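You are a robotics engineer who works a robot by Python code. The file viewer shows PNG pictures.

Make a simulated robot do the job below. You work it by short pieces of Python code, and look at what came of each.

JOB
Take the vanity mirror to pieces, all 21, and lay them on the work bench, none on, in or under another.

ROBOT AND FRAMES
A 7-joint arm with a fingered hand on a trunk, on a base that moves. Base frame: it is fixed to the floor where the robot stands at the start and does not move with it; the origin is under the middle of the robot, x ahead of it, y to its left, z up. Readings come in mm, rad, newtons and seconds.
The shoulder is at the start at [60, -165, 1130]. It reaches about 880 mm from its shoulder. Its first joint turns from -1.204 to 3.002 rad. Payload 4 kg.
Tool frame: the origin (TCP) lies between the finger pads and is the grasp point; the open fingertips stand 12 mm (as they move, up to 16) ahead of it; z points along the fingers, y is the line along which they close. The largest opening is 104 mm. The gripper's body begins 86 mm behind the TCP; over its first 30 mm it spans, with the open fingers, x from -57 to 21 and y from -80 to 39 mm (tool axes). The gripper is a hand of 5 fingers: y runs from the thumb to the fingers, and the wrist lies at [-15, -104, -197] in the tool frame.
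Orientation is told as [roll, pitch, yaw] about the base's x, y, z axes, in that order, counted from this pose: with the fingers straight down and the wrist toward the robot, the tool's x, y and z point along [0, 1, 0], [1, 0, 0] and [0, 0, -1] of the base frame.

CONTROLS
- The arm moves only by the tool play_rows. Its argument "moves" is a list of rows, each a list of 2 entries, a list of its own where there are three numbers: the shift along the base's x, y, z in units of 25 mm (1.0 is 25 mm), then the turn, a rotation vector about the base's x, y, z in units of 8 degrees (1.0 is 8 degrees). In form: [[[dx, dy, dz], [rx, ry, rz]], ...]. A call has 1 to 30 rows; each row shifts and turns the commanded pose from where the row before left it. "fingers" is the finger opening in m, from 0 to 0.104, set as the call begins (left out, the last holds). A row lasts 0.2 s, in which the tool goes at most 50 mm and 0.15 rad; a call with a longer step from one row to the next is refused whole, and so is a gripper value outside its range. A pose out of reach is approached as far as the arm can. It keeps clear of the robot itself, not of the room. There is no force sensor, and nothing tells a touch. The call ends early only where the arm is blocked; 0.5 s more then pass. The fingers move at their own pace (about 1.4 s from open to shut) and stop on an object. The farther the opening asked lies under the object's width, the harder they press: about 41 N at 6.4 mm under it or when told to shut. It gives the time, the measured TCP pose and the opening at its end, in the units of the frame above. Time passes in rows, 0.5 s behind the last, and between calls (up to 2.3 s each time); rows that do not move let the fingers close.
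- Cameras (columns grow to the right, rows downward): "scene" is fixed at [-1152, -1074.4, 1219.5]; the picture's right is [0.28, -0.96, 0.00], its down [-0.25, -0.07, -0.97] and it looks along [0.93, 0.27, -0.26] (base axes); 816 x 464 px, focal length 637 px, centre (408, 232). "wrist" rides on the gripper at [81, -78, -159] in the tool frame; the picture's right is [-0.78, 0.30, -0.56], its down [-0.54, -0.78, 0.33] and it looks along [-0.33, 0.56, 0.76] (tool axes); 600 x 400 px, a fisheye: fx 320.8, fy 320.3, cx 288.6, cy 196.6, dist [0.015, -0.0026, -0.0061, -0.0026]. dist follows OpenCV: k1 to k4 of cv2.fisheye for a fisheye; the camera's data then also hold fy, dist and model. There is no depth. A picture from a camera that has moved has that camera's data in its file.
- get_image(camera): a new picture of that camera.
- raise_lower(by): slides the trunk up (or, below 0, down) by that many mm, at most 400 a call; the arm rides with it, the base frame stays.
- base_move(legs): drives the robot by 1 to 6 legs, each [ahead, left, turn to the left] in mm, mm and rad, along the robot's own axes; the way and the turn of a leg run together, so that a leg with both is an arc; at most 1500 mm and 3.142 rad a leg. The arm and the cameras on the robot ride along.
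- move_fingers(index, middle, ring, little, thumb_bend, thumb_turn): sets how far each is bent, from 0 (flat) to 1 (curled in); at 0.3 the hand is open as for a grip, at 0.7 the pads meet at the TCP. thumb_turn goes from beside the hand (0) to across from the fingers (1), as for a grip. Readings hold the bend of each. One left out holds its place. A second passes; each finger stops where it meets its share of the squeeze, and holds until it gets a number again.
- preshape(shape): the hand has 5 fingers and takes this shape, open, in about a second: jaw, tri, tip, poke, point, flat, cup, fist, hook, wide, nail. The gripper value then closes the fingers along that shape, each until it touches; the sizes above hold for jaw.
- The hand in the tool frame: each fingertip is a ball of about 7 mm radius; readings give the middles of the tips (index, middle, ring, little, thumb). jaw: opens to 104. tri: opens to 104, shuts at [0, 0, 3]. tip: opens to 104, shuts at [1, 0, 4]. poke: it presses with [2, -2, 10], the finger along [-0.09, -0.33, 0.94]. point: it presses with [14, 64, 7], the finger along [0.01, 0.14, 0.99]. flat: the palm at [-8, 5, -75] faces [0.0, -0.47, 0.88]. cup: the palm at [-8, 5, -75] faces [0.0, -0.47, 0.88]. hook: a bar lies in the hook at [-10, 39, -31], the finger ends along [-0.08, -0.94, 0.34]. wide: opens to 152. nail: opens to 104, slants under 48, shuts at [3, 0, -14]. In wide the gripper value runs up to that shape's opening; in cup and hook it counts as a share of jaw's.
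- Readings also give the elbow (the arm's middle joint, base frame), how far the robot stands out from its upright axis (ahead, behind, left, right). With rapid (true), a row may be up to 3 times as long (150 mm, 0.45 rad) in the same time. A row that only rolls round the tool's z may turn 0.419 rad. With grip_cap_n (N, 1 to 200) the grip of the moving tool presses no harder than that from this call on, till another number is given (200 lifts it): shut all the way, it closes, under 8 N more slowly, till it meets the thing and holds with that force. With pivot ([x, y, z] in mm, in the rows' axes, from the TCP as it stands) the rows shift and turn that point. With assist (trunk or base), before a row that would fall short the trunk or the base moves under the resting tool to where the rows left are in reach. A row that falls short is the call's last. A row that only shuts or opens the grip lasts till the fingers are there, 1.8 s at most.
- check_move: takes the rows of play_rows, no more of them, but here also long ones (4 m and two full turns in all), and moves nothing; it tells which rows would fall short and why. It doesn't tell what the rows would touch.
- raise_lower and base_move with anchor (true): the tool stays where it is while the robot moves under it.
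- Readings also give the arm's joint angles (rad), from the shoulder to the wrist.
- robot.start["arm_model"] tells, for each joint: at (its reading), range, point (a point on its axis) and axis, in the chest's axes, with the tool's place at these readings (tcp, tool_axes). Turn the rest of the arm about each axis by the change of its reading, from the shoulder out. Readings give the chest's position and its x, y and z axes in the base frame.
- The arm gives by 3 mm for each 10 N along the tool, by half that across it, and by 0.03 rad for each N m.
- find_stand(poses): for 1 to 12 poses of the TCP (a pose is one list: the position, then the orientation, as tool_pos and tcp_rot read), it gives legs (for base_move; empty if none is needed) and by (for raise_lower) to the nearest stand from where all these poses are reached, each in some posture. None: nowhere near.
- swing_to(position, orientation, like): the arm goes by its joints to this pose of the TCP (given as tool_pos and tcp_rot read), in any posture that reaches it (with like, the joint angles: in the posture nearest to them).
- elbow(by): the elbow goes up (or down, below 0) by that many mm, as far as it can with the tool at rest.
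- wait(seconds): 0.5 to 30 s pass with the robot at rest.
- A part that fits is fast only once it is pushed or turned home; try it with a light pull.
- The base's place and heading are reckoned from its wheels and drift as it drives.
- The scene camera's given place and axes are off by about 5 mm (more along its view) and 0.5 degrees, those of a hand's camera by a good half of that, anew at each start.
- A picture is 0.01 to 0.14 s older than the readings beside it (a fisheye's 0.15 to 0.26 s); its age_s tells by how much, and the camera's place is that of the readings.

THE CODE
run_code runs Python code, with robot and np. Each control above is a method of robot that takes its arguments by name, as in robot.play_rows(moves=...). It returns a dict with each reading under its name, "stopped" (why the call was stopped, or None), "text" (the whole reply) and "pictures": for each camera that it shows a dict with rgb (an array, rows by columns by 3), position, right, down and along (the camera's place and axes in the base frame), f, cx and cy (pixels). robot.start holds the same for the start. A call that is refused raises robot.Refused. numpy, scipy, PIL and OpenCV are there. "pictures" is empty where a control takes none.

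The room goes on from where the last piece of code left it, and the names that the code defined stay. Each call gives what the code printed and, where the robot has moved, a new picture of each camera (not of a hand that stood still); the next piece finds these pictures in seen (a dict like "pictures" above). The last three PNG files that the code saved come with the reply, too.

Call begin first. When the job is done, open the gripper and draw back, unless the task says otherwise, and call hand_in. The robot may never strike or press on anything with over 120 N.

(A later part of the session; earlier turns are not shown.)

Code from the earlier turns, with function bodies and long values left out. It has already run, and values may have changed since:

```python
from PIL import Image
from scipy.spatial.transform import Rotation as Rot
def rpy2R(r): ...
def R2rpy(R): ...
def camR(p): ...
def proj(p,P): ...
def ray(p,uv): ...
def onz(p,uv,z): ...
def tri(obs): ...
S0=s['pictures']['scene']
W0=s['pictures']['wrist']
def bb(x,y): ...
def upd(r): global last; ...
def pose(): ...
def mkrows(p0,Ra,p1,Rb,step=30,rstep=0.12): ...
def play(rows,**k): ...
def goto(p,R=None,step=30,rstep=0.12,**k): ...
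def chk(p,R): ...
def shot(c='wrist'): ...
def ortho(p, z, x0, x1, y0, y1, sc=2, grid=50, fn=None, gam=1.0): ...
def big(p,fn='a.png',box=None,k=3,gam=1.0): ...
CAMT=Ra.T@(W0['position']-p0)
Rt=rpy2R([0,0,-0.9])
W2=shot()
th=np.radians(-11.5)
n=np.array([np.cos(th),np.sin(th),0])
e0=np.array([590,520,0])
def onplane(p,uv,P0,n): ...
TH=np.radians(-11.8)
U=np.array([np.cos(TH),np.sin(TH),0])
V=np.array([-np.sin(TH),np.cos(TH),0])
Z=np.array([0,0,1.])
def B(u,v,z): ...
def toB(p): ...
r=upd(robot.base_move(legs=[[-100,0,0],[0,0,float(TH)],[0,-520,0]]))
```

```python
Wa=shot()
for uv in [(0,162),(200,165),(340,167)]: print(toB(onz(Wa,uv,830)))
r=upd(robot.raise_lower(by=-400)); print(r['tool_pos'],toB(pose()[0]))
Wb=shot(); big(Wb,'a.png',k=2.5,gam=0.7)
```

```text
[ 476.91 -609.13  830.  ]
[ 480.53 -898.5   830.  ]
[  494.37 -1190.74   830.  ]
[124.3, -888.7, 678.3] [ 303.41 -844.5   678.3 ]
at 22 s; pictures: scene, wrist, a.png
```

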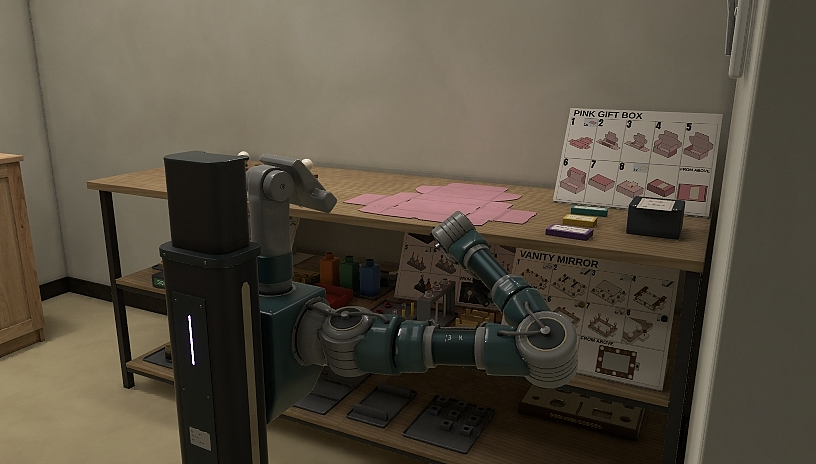

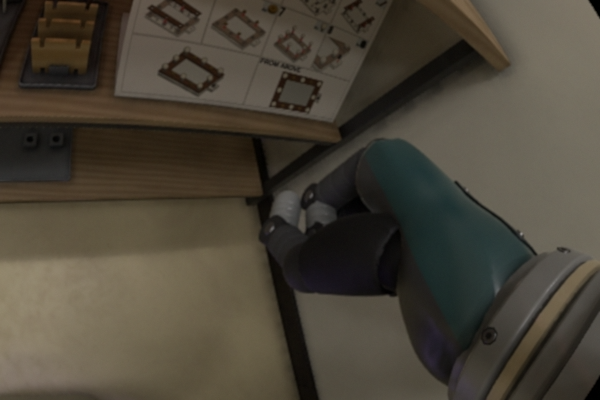

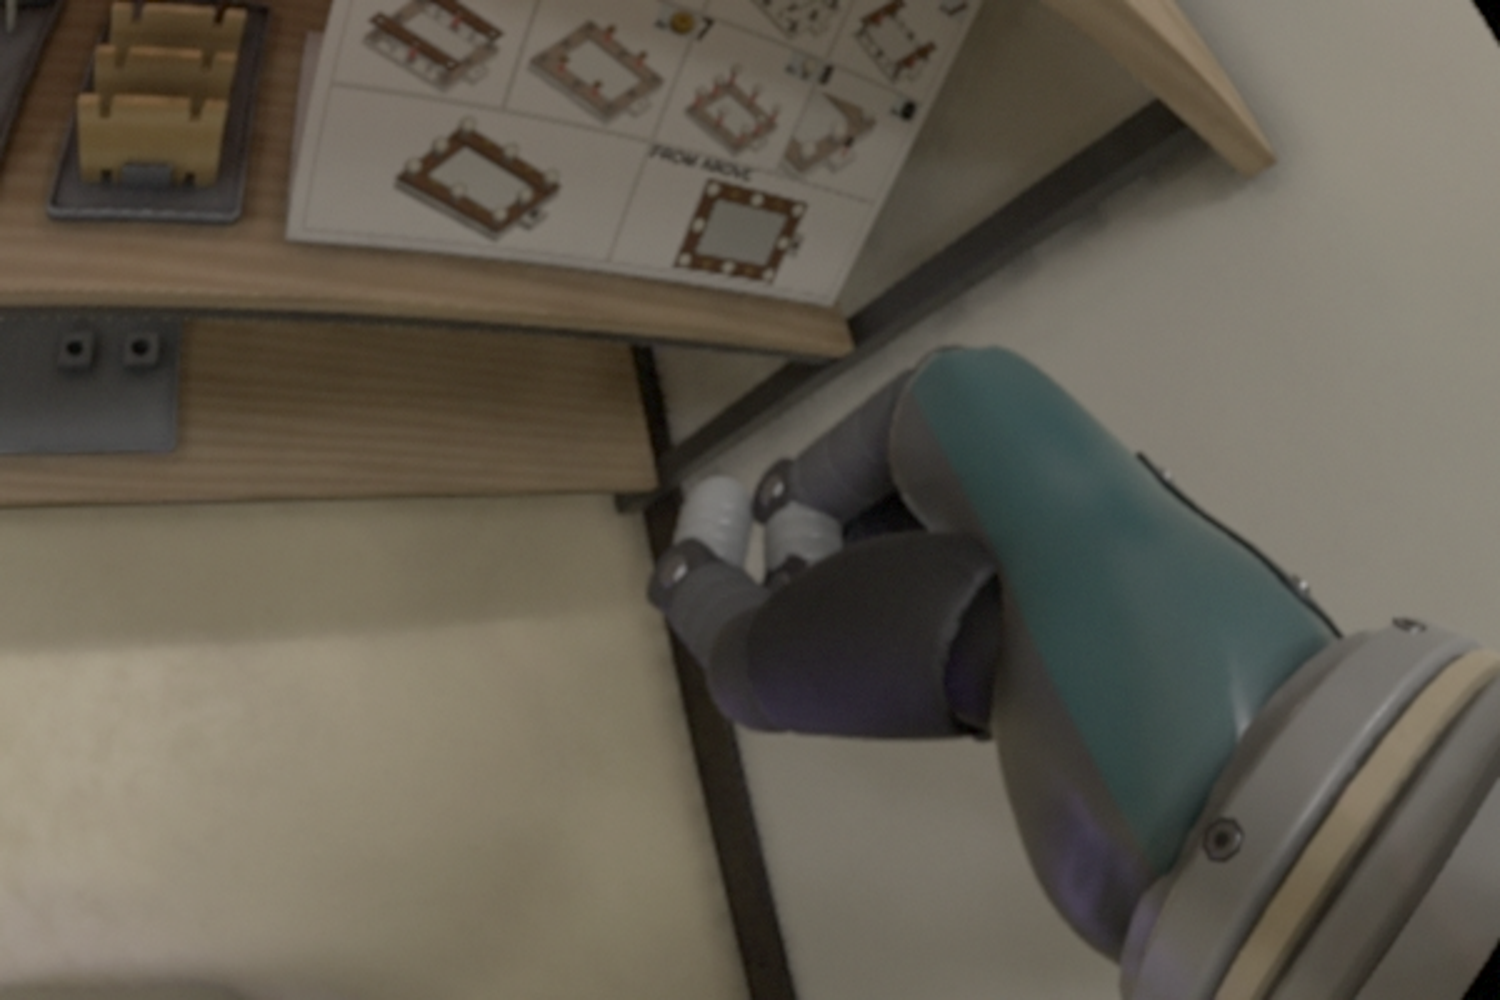

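```python
for a,b in [((100,193),(287/2.5,238/2.5)),((245,190),(830/2.5,304/2.5))]:
    X,e=tri([(Wa,a),(Wb,b)]); print(toB(X),e)
for a,b in [((496,355),(287/2.5,238/2.5)),((663,389),(830/2.5,304/2.5)),((592,337),(655/2.5,140/2.5))]:
    X,e=tri([(S0,a),(Wb,b)]); print(toB(X),e)
def rotv(ax,deg): return Rot.from_rotvec(np.asarray(ax,float)*np.radians(deg)).as_matrix()
def campose(cp,R): return cp-R@CAMT
fistbox=np.array([[x,y,z] for x in(-58,28) for y in(-52,41) for z in(-129,-12)]+[[81,-78,-159],[-15,-104,-197]])
Rt=rotv(V,-25)@rpy2R([0,0,TH-0.7])
pt=campose(B(340,-860,740),Rt)
print(np.array([toB(pt+Rt@q) for q in fistbox]))
print(chk(pt,Rt))
```

```text
[ 577.39 -766.58  446.3 ] [array([-0.7, -0.1]), array([1.2, 0.2])]
[  590.75 -1187.6    444.11] [array([-0.1, -0.2]), array([0.2, 0.3])]
[ 564.89 -767.02  468.59] [array([-1.7,  0.8]), array([ 3. , -2.1])]
[  587.92 -1180.38   459.07] [array([-1.9,  2.7]), array([ 2.7, -2.7])]
[ 652.   -992.05  524.4 ] [array([-2.7,  3.8]), array([ 5. , -5.2])]
[[  286.35  -983.26   682.64]
 [  335.79  -983.26   576.61]
 [  350.81 -1043.17   712.7 ]
 [  400.26 -1043.17   606.67]
 [  336.56  -917.48   706.06]
 [  386.01  -917.48   600.02]
 [  401.02  -977.4    736.12]
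 [  450.47  -977.4    630.08]
 [  336.8   -860.2    739.27]
 [  246.67  -916.87   739.17]]
every row is in reach
fingertips at the last pose, as now bent (base frame): [[180.0, -1025.0, 650.0], [168.0, -1033.0, 645.0], [154.0, -1040.0, 645.0], [143.0, -1046.0, 645.0], [220.0, -1036.0, 626.0]]
at 22 s; pictures: scene, wrist
```

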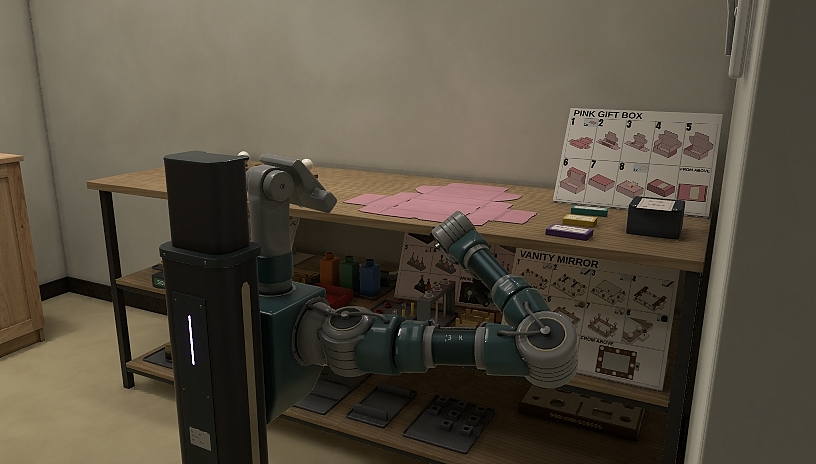

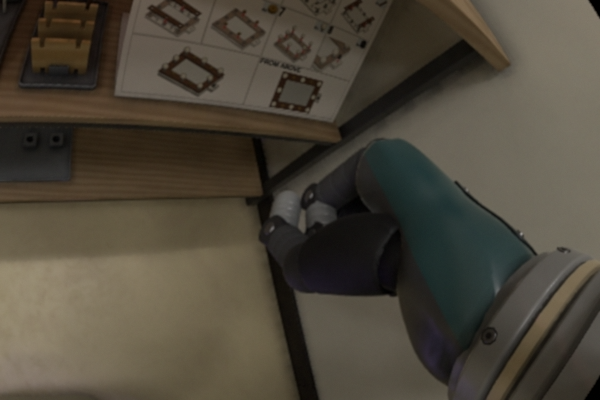

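```python
r=goto(campose(B(340,-850,690),Rt),Rt); print(r['joint angles'],toB(np.array(r['elbow'])))
r=goto(campose(B(420,-850,670),Rt),Rt); print(r['joint angles'],toB(np.array(r['elbow'])))
Wc=shot(); big(Wc,'a.png',box=(0,0,400,260),k=4,gam=0.7)
```

```text
[1.494, 1.621, -1.623, 2.161, -2.627, 1.047, -1.464] [  -34.79 -1048.16   723.9 ]
off by [-3.1  -2.58 -0.23] 0.011
[1.45, 1.417, -1.609, 1.915, -2.646, 0.984, -1.456] [   35.33 -1041.49   716.3 ]
at 26 s; pictures: scene, wrist, a.png
```

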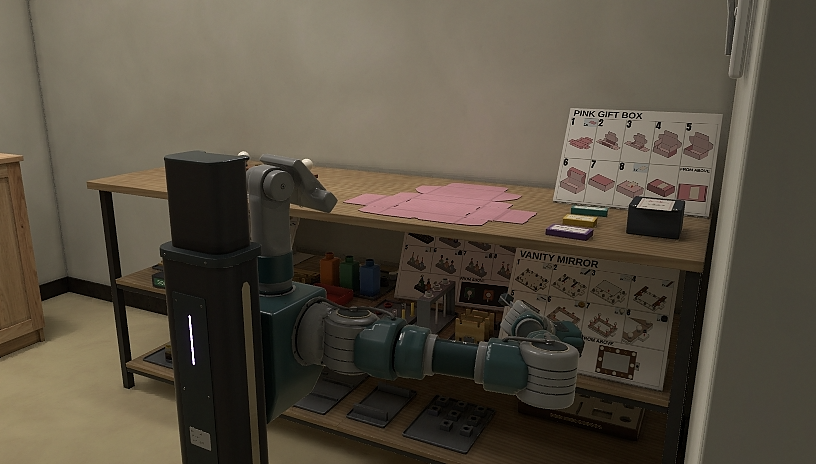

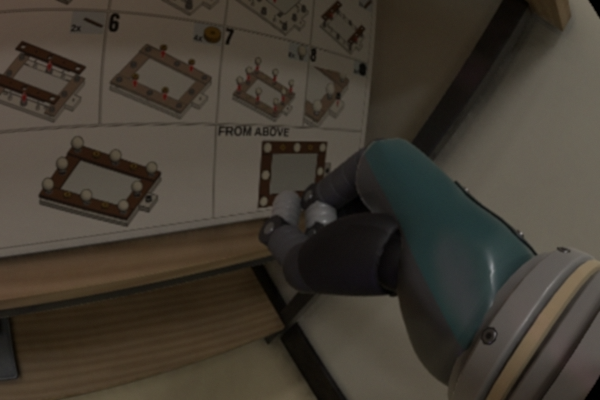

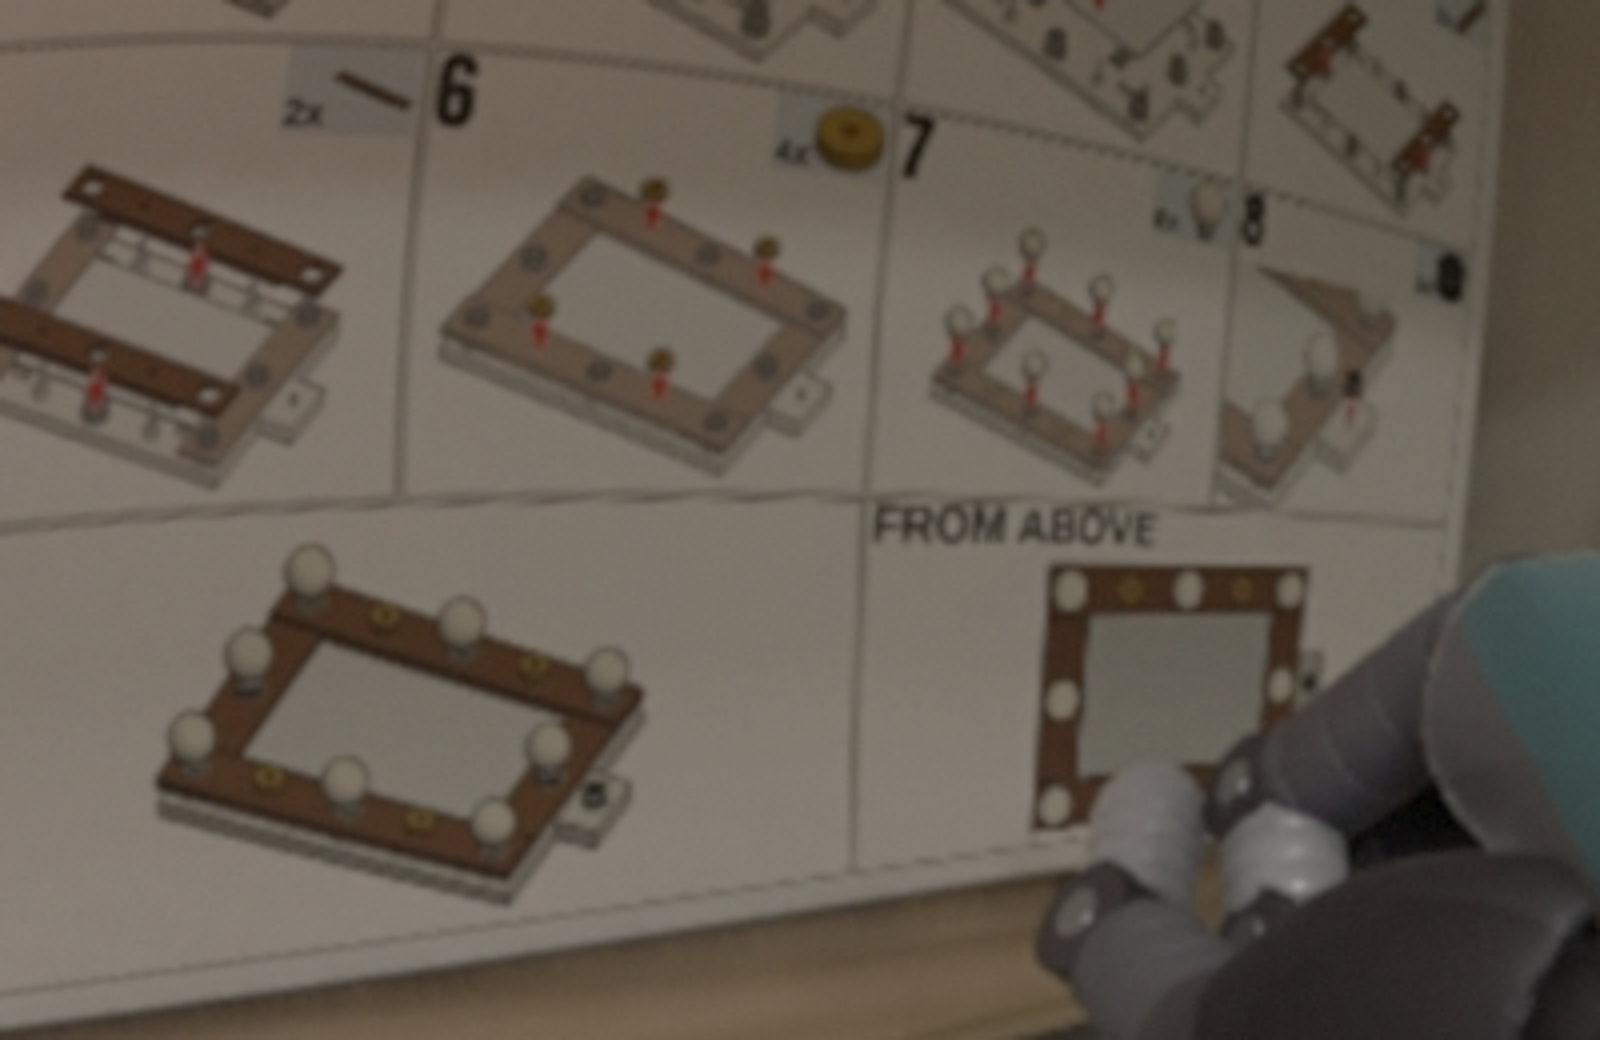

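```python
pts=[]
for a,b in [((680/2.5,22/2.5),(848/4,138/4)),((610/2.5,262/2.5),(855/4,868/4)),((650/2.5,140/2.5),(865/4,500/4)),((505/2.5,108/2.5),(400/4,495/4)),((905/2.5,110/2.5),(1447/4,278/4))]:
    X,e=tri([(Wb,a),(Wc,b)]); print(toB(X),e); pts.append(X)
pts=np.array(pts); c=pts.mean(0); nn=np.linalg.svd(pts-c)[2][2]; nn*=np.sign(nn[2]); print(toB(nn))
SP,SN=c,nn
def clr(pt,R): return np.round([(pt+R@q-SP)@SN for q in fistbox])
Rt2=rotv(V,-38)@rpy2R([0,0,TH-0.75])
for cp in [B(450,-780,700),B(450,-950,700)]:
    pt=campose(cp,Rt2); print(clr(pt,Rt2),np.array([toB(pt+Rt2@q) for q in fistbox])[[3,7,8,9]],chk(pt,Rt2))
```

```text
[ 670.19 -961.85  595.07] [array([0.2, 0. ]), array([-0.3,  0. ])]
[ 564.66 -959.7   479.53] [array([ 0.1, -0.1]), array([-0. ,  0.2])]
[ 639.57 -978.96  520.05] [array([0.1, 0. ]), array([-0.1,  0. ])]
[ 623.97 -872.39  531.7 ] [array([-0.3,  0.3]), array([ 0.4, -0.7])]
[  674.04 -1162.61   594.98] [array([0.2, 0.3]), array([-0.4, -0.3])]
[-0.75  0.01  0.67]
[228. 112. 215. 100. 218. 103. 205.  90. 245. 297.] [[ 531.5  -962.86  578.  ]
 [ 577.69 -899.93  614.1 ]
 [ 447.04 -780.04  698.57]
 [ 357.09 -832.56  676.51]] every row is in reach
fingertips at the last pose, as now bent (base frame): [[320.0, -968.0, 621.0], [309.0, -976.0, 614.0], [295.0, -983.0, 610.0], [284.0, -989.0, 608.0], [363.0, -982.0, 607.0]]
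[225. 110. 213.  97. 216. 101. 203.  88. 243. 295.] [[  531.5  -1132.86   578.  ]
 [  577.69 -1069.93   614.1 ]
 [  447.04  -950.04   698.57]
 [  357.09 -1002.56   676.51]] every row is in reach
fingertips at the last pose, as now bent (base frame): [[285.0, -1135.0, 621.0], [274.0, -1142.0, 614.0], [260.0, -1149.0, 610.0], [249.0, -1155.0, 608.0], [328.0, -1149.0, 607.0]]
at 26 s; pictures: scene, wrist
```

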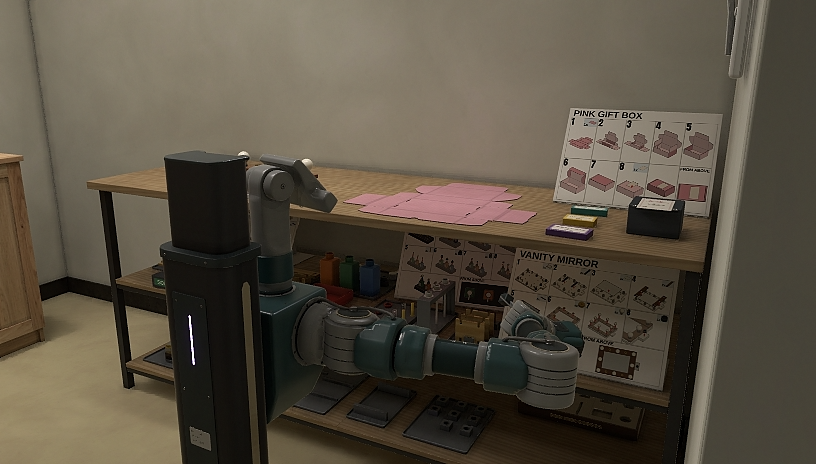

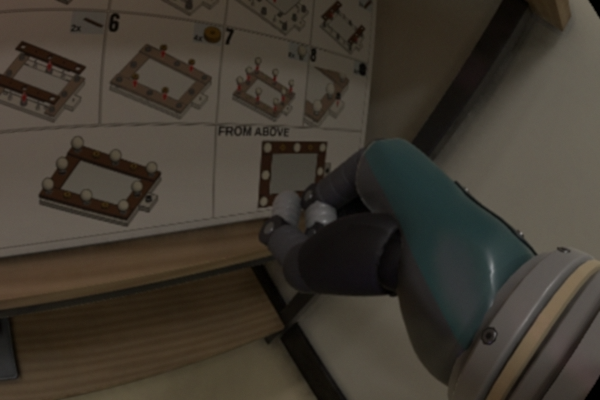

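```python
SP=B(670,-960,595); SN=B(-0.866,0,0.5)
r=goto(campose(B(420,-790,690),Rt2),Rt2)
r=goto(campose(B(490,-790,690),Rt2),Rt2,step=15); print(r['joint angles'],toB(np.array(r['elbow'])))
Wd=shot()
r=goto(campose(B(490,-960,685),Rt2),Rt2,step=15); print(r['joint angles'],toB(np.array(r['elbow'])))
We=shot()
def stretch(im):
    a=np.asarray(im).astype(float); lo,hi=np.percentile(a,0.5),np.percentile(a,99.5); return Image.fromarray(np.clip((a-lo)/(hi-lo)*255,0,255).astype('uint8'))
stretch(big(Wd,None,box=(0,0,400,260),k=4)).save('a.png')
stretch(big(We,None,box=(0,0,400,260),k=4)).save('b.png')
```

```text
off by [2.45 2.72 2.08] 0.005
[1.888, 1.063, -2.157, 1.747, -2.808, 1.002, -0.939] [ 137.14 -996.82  771.3 ]
off by [-2.49 -0.78 -1.82] 0.008
[1.861, 1.248, -2.138, 1.408, -2.749, 0.546, -1.185] [   80.88 -1025.33   748.5 ]
at 32 s; pictures: scene, wrist, a.png, b.png
```

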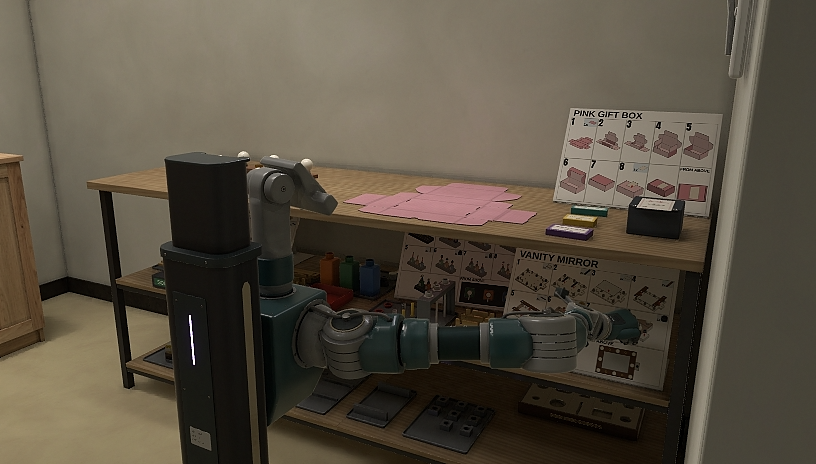

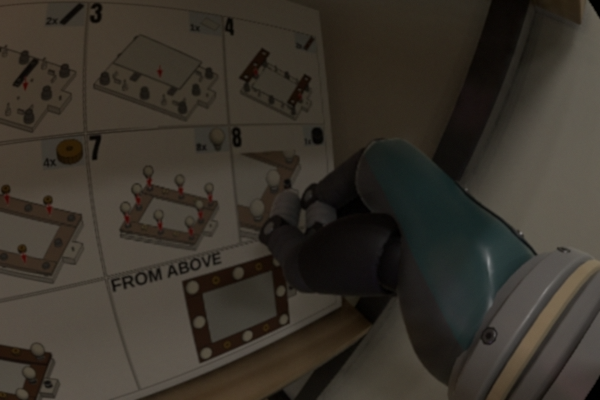

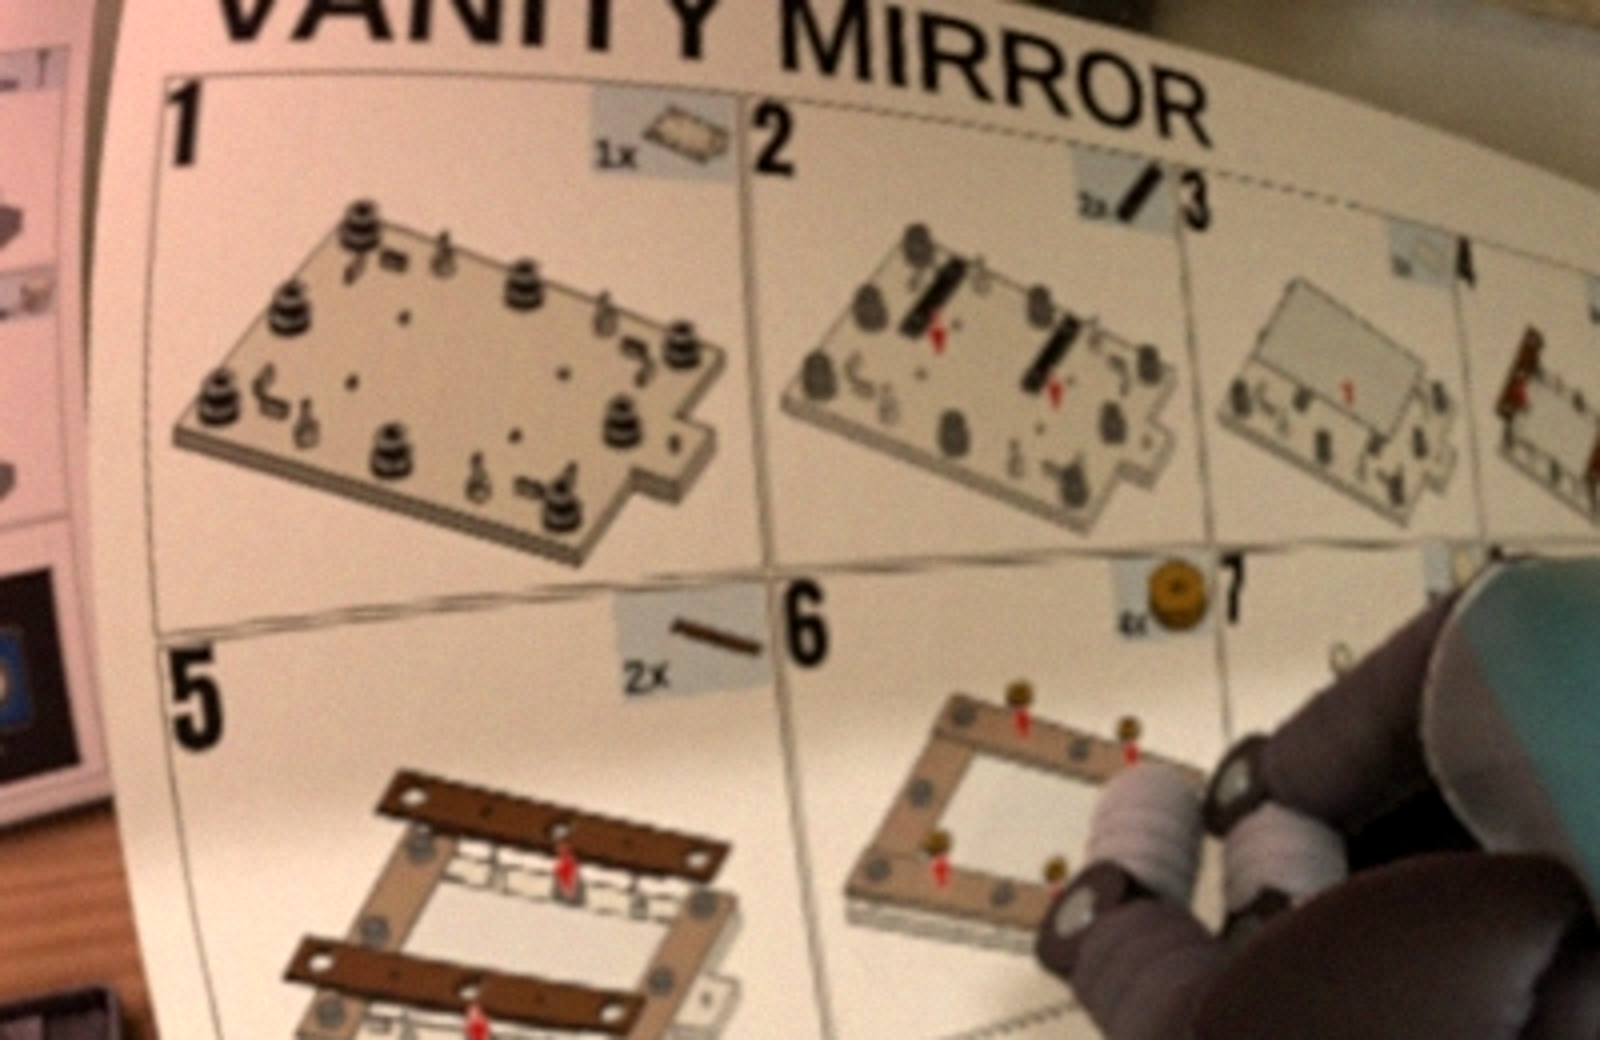

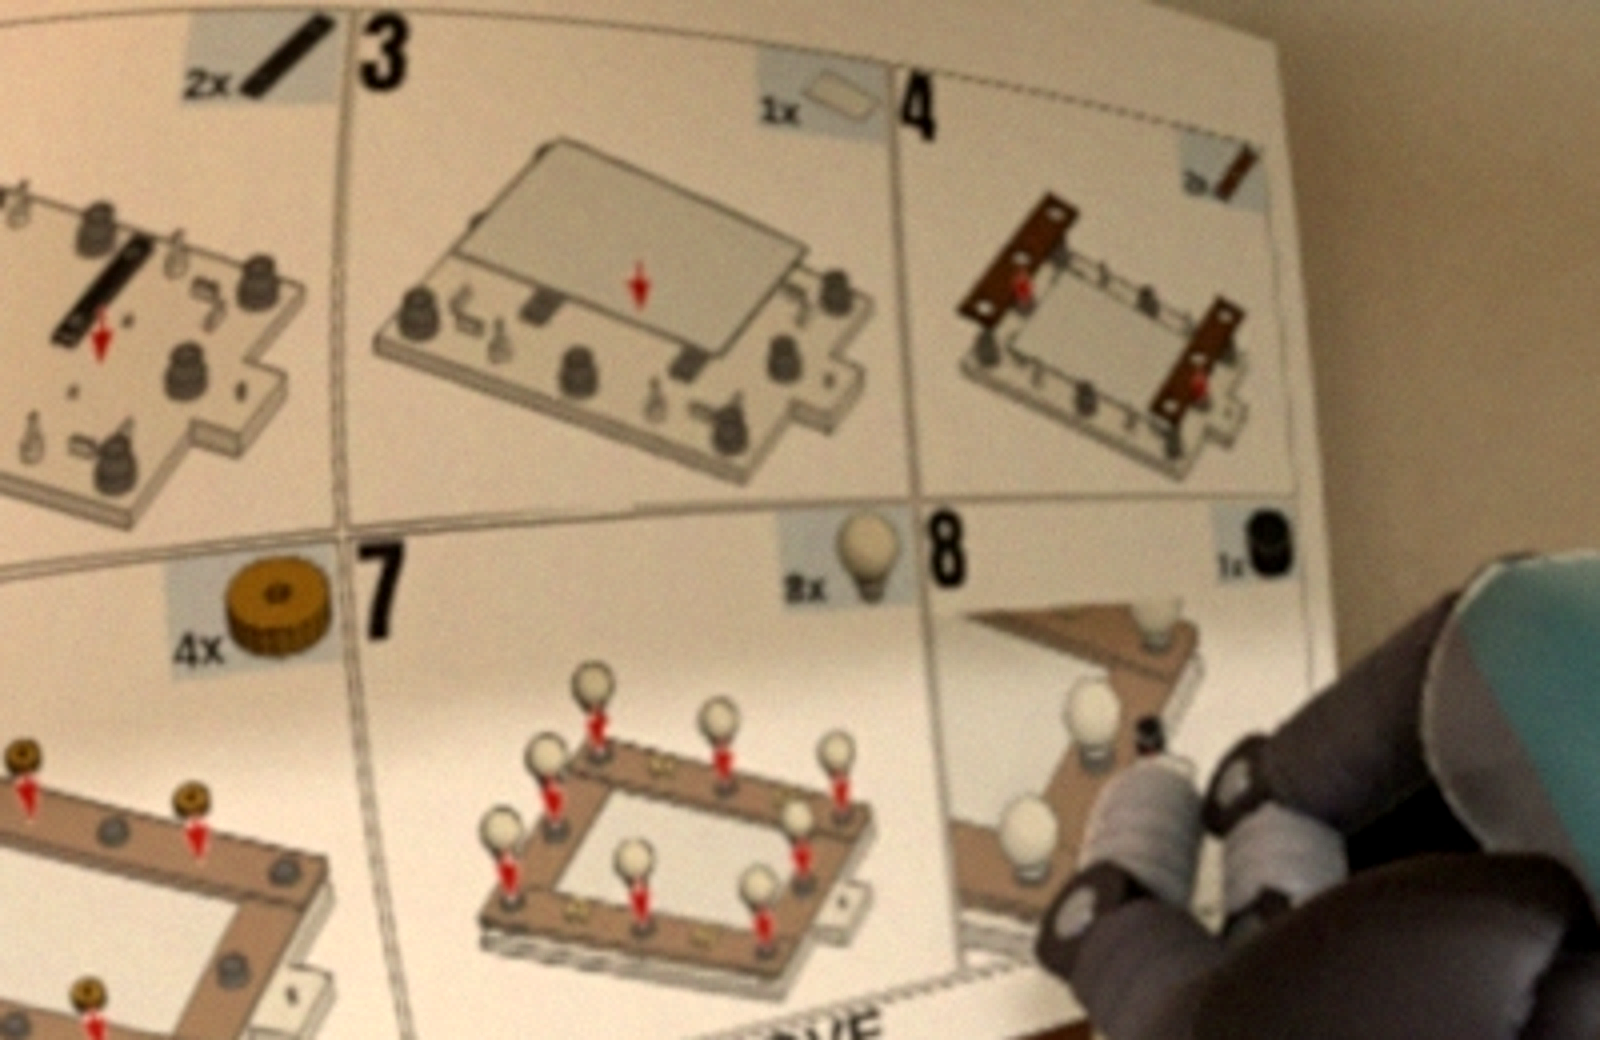

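```python
r=goto(campose(B(400,-860,690),Rt2),Rt2,step=20)
r=goto(B(300,-845,650),rpy2R([0,0,-0.807]))
print(r['joint angles'],toB(np.array(r['elbow'])),r['trunk travel left (down, up)'])
r=upd(robot.raise_lower(by=400)); print(r['tool_pos'])
r=goto(B(350,-650,1080),rpy2R([0,0,TH]))
x,y,h=r['robot x, y, heading']; print(toB(np.array([x,y,0])),h)
r=upd(robot.base_move(legs=[[0,700,0],[110,0,0]]))
print(r['text'])
```

```text
off by [ 1.26 -2.07  2.18] 0.004
[2.121, 1.421, -1.644, 2.372, -1.833, 1.798, -1.709] [   21.3 -1043.8   757.5] [-216.0, 694.0]
[121.9, -887.5, 1047.7]
[ -92.98 -541.25    0.  ] -0.208
time_s: 48.8
tool_pos: [458.2, -45.2, 1081.0]
tcp_rot: [0.003, -0.001, -0.199]
opening: 0.0
shape: fist
bend: [1.0, 1.0, 1.0, 1.0, 0.85, 0.84]
fingertips: [[5.1, -4.8, -58.2], [-10.4, -6.4, -58.1], [-24.8, -8.9, -62.1], [-37.1, -10.1, -67.2], [21.0, 18.6, -19.3]]
joint angles: [2.14, 0.916, -1.625, 2.238, -1.681, 1.506, -1.817]
elbow: [201.1, -317.4, 1238.6]
trunk travel left (down, up): [-614.0, 296.0]
robot x, y, heading: [40.9, 146.6, -0.199]
stands out: [489.0, 240.0, 240.0, 491.0]
chest position: [45.1, 142.8, 1119.0]
chest axes: [[0.9799, -0.1994, -0.0024], [0.1994, 0.9799, 0.0027], [0.0018, -0.0031, 1.0]]
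at 49 s; pictures: scene, wrist
```

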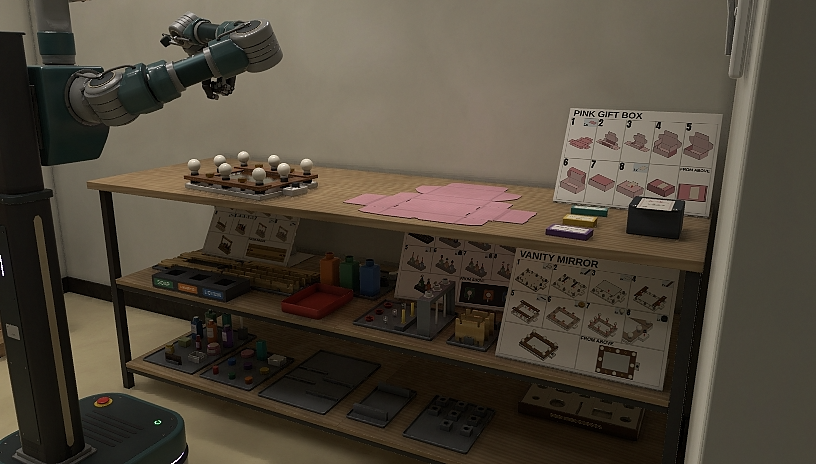

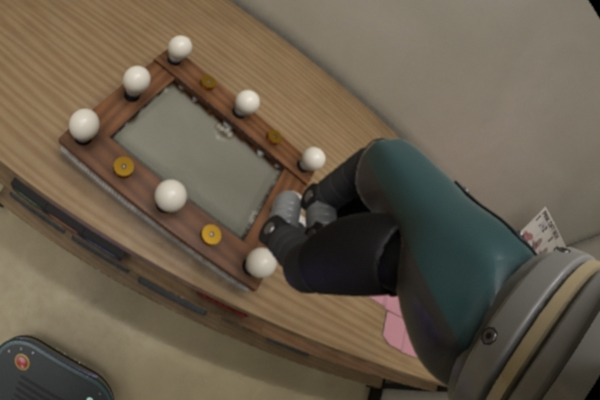

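```python
def yawtest(p,y0=0.0,sg=1,n=18):
    p0,Ra=pose()
    rows=mkrows(p0,Ra,p,rpy2R([0,0,y0]),100,0.3); m=len(rows)
    rows+= [[[0,0,0],[0,0,sg*10/8]]]*n
    t=robot.check_move(moves=rows)['text']
    return m,t.split('\nfingertips')[0]
for p in [(592,146,900),(790,85,900),(520,-120,900),(715,-180,900)]:
    for sg in (1,-1): print(p,sg,yawtest(np.array(p,float),0,sg))
```

```text
(592, 146, 900) 1 (3, 'would fall short: row 9, 10, 11, 12, 13, 14, 15, 16, 17, 18, 19, 20, 21 (row 9: joint 7 at its end (1 is at the shoulder); short by 1.0 mm and 0.122 rad; another posture of the arm reaches the last pose; with assist the robot looks for a place from which the rows are in reach)')
(592, 146, 900) -1 (3, 'every row is in reach')
(790, 85, 900) 1 (4, 'would fall short: row 7, 8, 9, 10, 11, 12, 13, 14, 15, 16, 17, 18, 19, 20, 21, 22 (row 7: joint 7 at its end (1 is at the shoulder); short by 1.0 mm and 0.157 rad; no clear posture reaches the last pose from here; it does with the base 300.0 mm ahead and 0.0 to the left; with assist the robot looks for a place from which the rows are in reach)')
(790, 85, 900) -1 (4, 'would fall short: row 9, 10, 11, 12, 13, 14, 15, 16, 17, 18, 19, 20, 21, 22 (row 9: joint 2 at its end (1 is at the shoulder); short by 1.0 mm and 0.07 rad; no clear posture reaches the last pose from here; it does with the base 300.0 mm ahead and 0.0 to the left; with assist the robot looks for a place from which the rows are in reach)')
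(520, -120, 900) 1 (3, 'would fall short: row 7, 8, 9, 10, 11, 12, 13, 14, 15, 16, 17, 18, 19, 20, 21 (row 7: joint 7 at its end (1 is at the shoulder); short by 1.0 mm and 0.175 rad; another posture of the arm reaches the last pose; with assist the robot looks for a place from which the rows are in reach)')
(520, -120, 900) -1 (3, 'every row is in reach')
(715, -180, 900) 1 (4, 'would fall short: row 6, 7, 8, 9, 10, 11, 12, 13, 14, 15, 16, 17, 18, 19, 20, 21, 22 (row 6: joint 7 at its end (1 is at the shoulder); short by 0.0 mm and 0.175 rad; no clear posture reaches the last pose from here; it does with the base 200.0 mm ahead and 0.0 to the left; with assist the robot looks for a place from which the rows are in reach)')
(715, -180, 900) -1 (4, 'would fall short: row 15, 16, 17, 18, 19, 20, 21, 22 (row 15: joint 4 at its end (1 is at the shoulder); short by 1.0 mm and 0.07 rad; no clear posture reaches the last pose from here; it does with the base 200.0 mm ahead and 0.0 to the left; with assist the robot looks for a place from which the rows are in reach)')
at 49 s; pictures: scene, wrist
```

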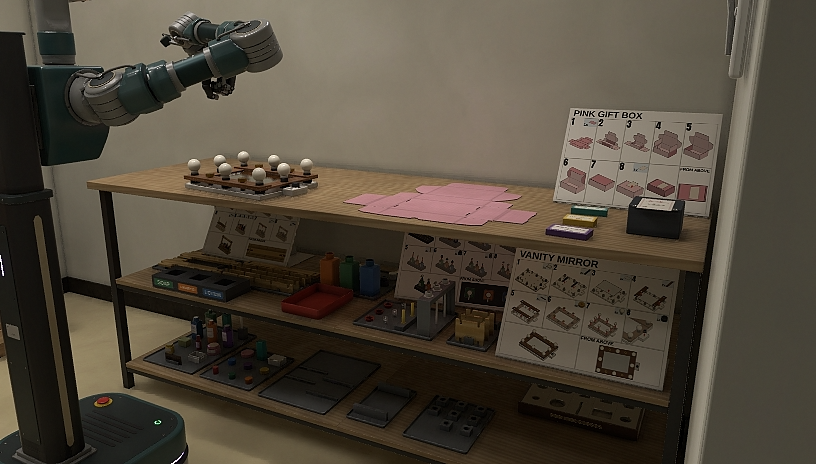

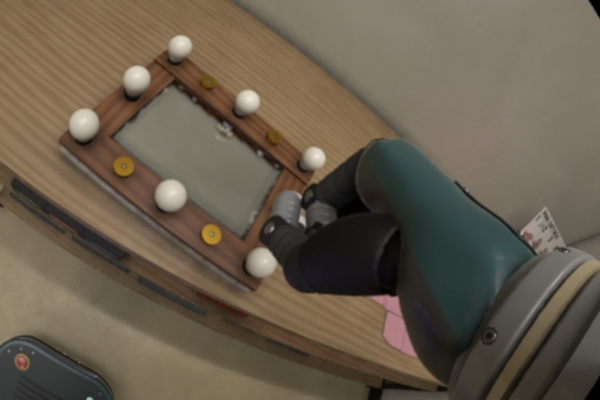

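```python
r=upd(robot.base_move(legs=[[130,100,0]]))
print(r['robot x, y, heading'],r['tool_pos'])
for p in [(592,146,900),(790,85,900),(520,-120,900),(715,-180,900)]:
    for sg in (1,-1): print(p,sg,[str(t)[:140] for t in yawtest(np.array(p,float),0,sg)])
CAL=[]
for p,rp in [((600,-100,1050),(0,0,-0.2)),((560,-20,1020),(0,0,-0.7)),((520,-80,1040),(0,0,0.2)),((540,-100,1040),(0,0,-1.3)),((650,-110,1010),(0,0.3,-0.6)),((620,-130,1030),(-0.3,0,-0.3)),((570,-110,1020),(0,-0.25,-0.6))]:
    t=chk(p,rpy2R(rp))
    if not t.startswith('every'): print('skip',p,t[:200]); continue
    goto(p,rpy2R(rp)); robot.wait(seconds=0.5); CAL.append(shot())
def sheet(ps,fn,cols=3,k=1):
    rows=(len(ps)+cols-1)//cols
    ims=[p if isinstance(p,Image.Image) else Image.fromarray(p['rgb']) for p in ps]; w,h=ims[0].size
    o=Image.new('RGB',(w*cols,h*rows))
    for i,im in enumerate(ims): o.paste(im,((i%cols)*w,(i//cols)*h))
    o.resize((int(o.width*k),int(o.height*k)),Image.BICUBIC).save(fn)
sheet(CAL,'a.png')
```

```text
[191.0, 214.2, -0.191] [608.7, 27.1, 1081.2]
(592, 146, 900) 1 ['3', 'would fall short: row 10, 11, 12, 13, 14, 15, 16, 17, 18, 19, 20, 21 (row 10: joint 7 at its end (1 is at the shoulder); short by 1.0 mm and']
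(592, 146, 900) -1 ['3', 'every row is in reach']
(790, 85, 900) 1 ['3', 'would fall short: row 7, 8, 9, 10, 11, 12, 13, 14, 15, 16, 17, 18, 19, 20, 21 (row 7: joint 7 at its end (1 is at the shoulder); short by 0.']
(790, 85, 900) -1 ['3', 'would fall short: row 19, 20, 21 (row 19: joint 3, 6 at its end (1 is at the shoulder); short by 2.0 mm and 0.192 rad; no clear posture reac']
(520, -120, 900) 1 ['3', 'would fall short: row 12, 13, 14, 15, 16, 17, 18, 19, 20, 21 (row 12: joint 2, 5 at its end (1 is at the shoulder); short by 2.0 mm and 0.10']
(520, -120, 900) -1 ['3', 'would fall short: row 6, 7, 8 (row 6: joint 4 at its end (1 is at the shoulder); short by 3.0 mm and 0.105 rad; another posture of the arm r']
(715, -180, 900) 1 ['3', 'would fall short: row 5, 6, 7, 8, 9, 10, 11, 12, 13, 14, 15, 16, 17, 18, 19, 20, 21 (row 5: joint 7 at its end (1 is at the shoulder); short']
(715, -180, 900) -1 ['3', 'every row is in reach']
at 67 s; pictures: scene, wrist, a.png
```

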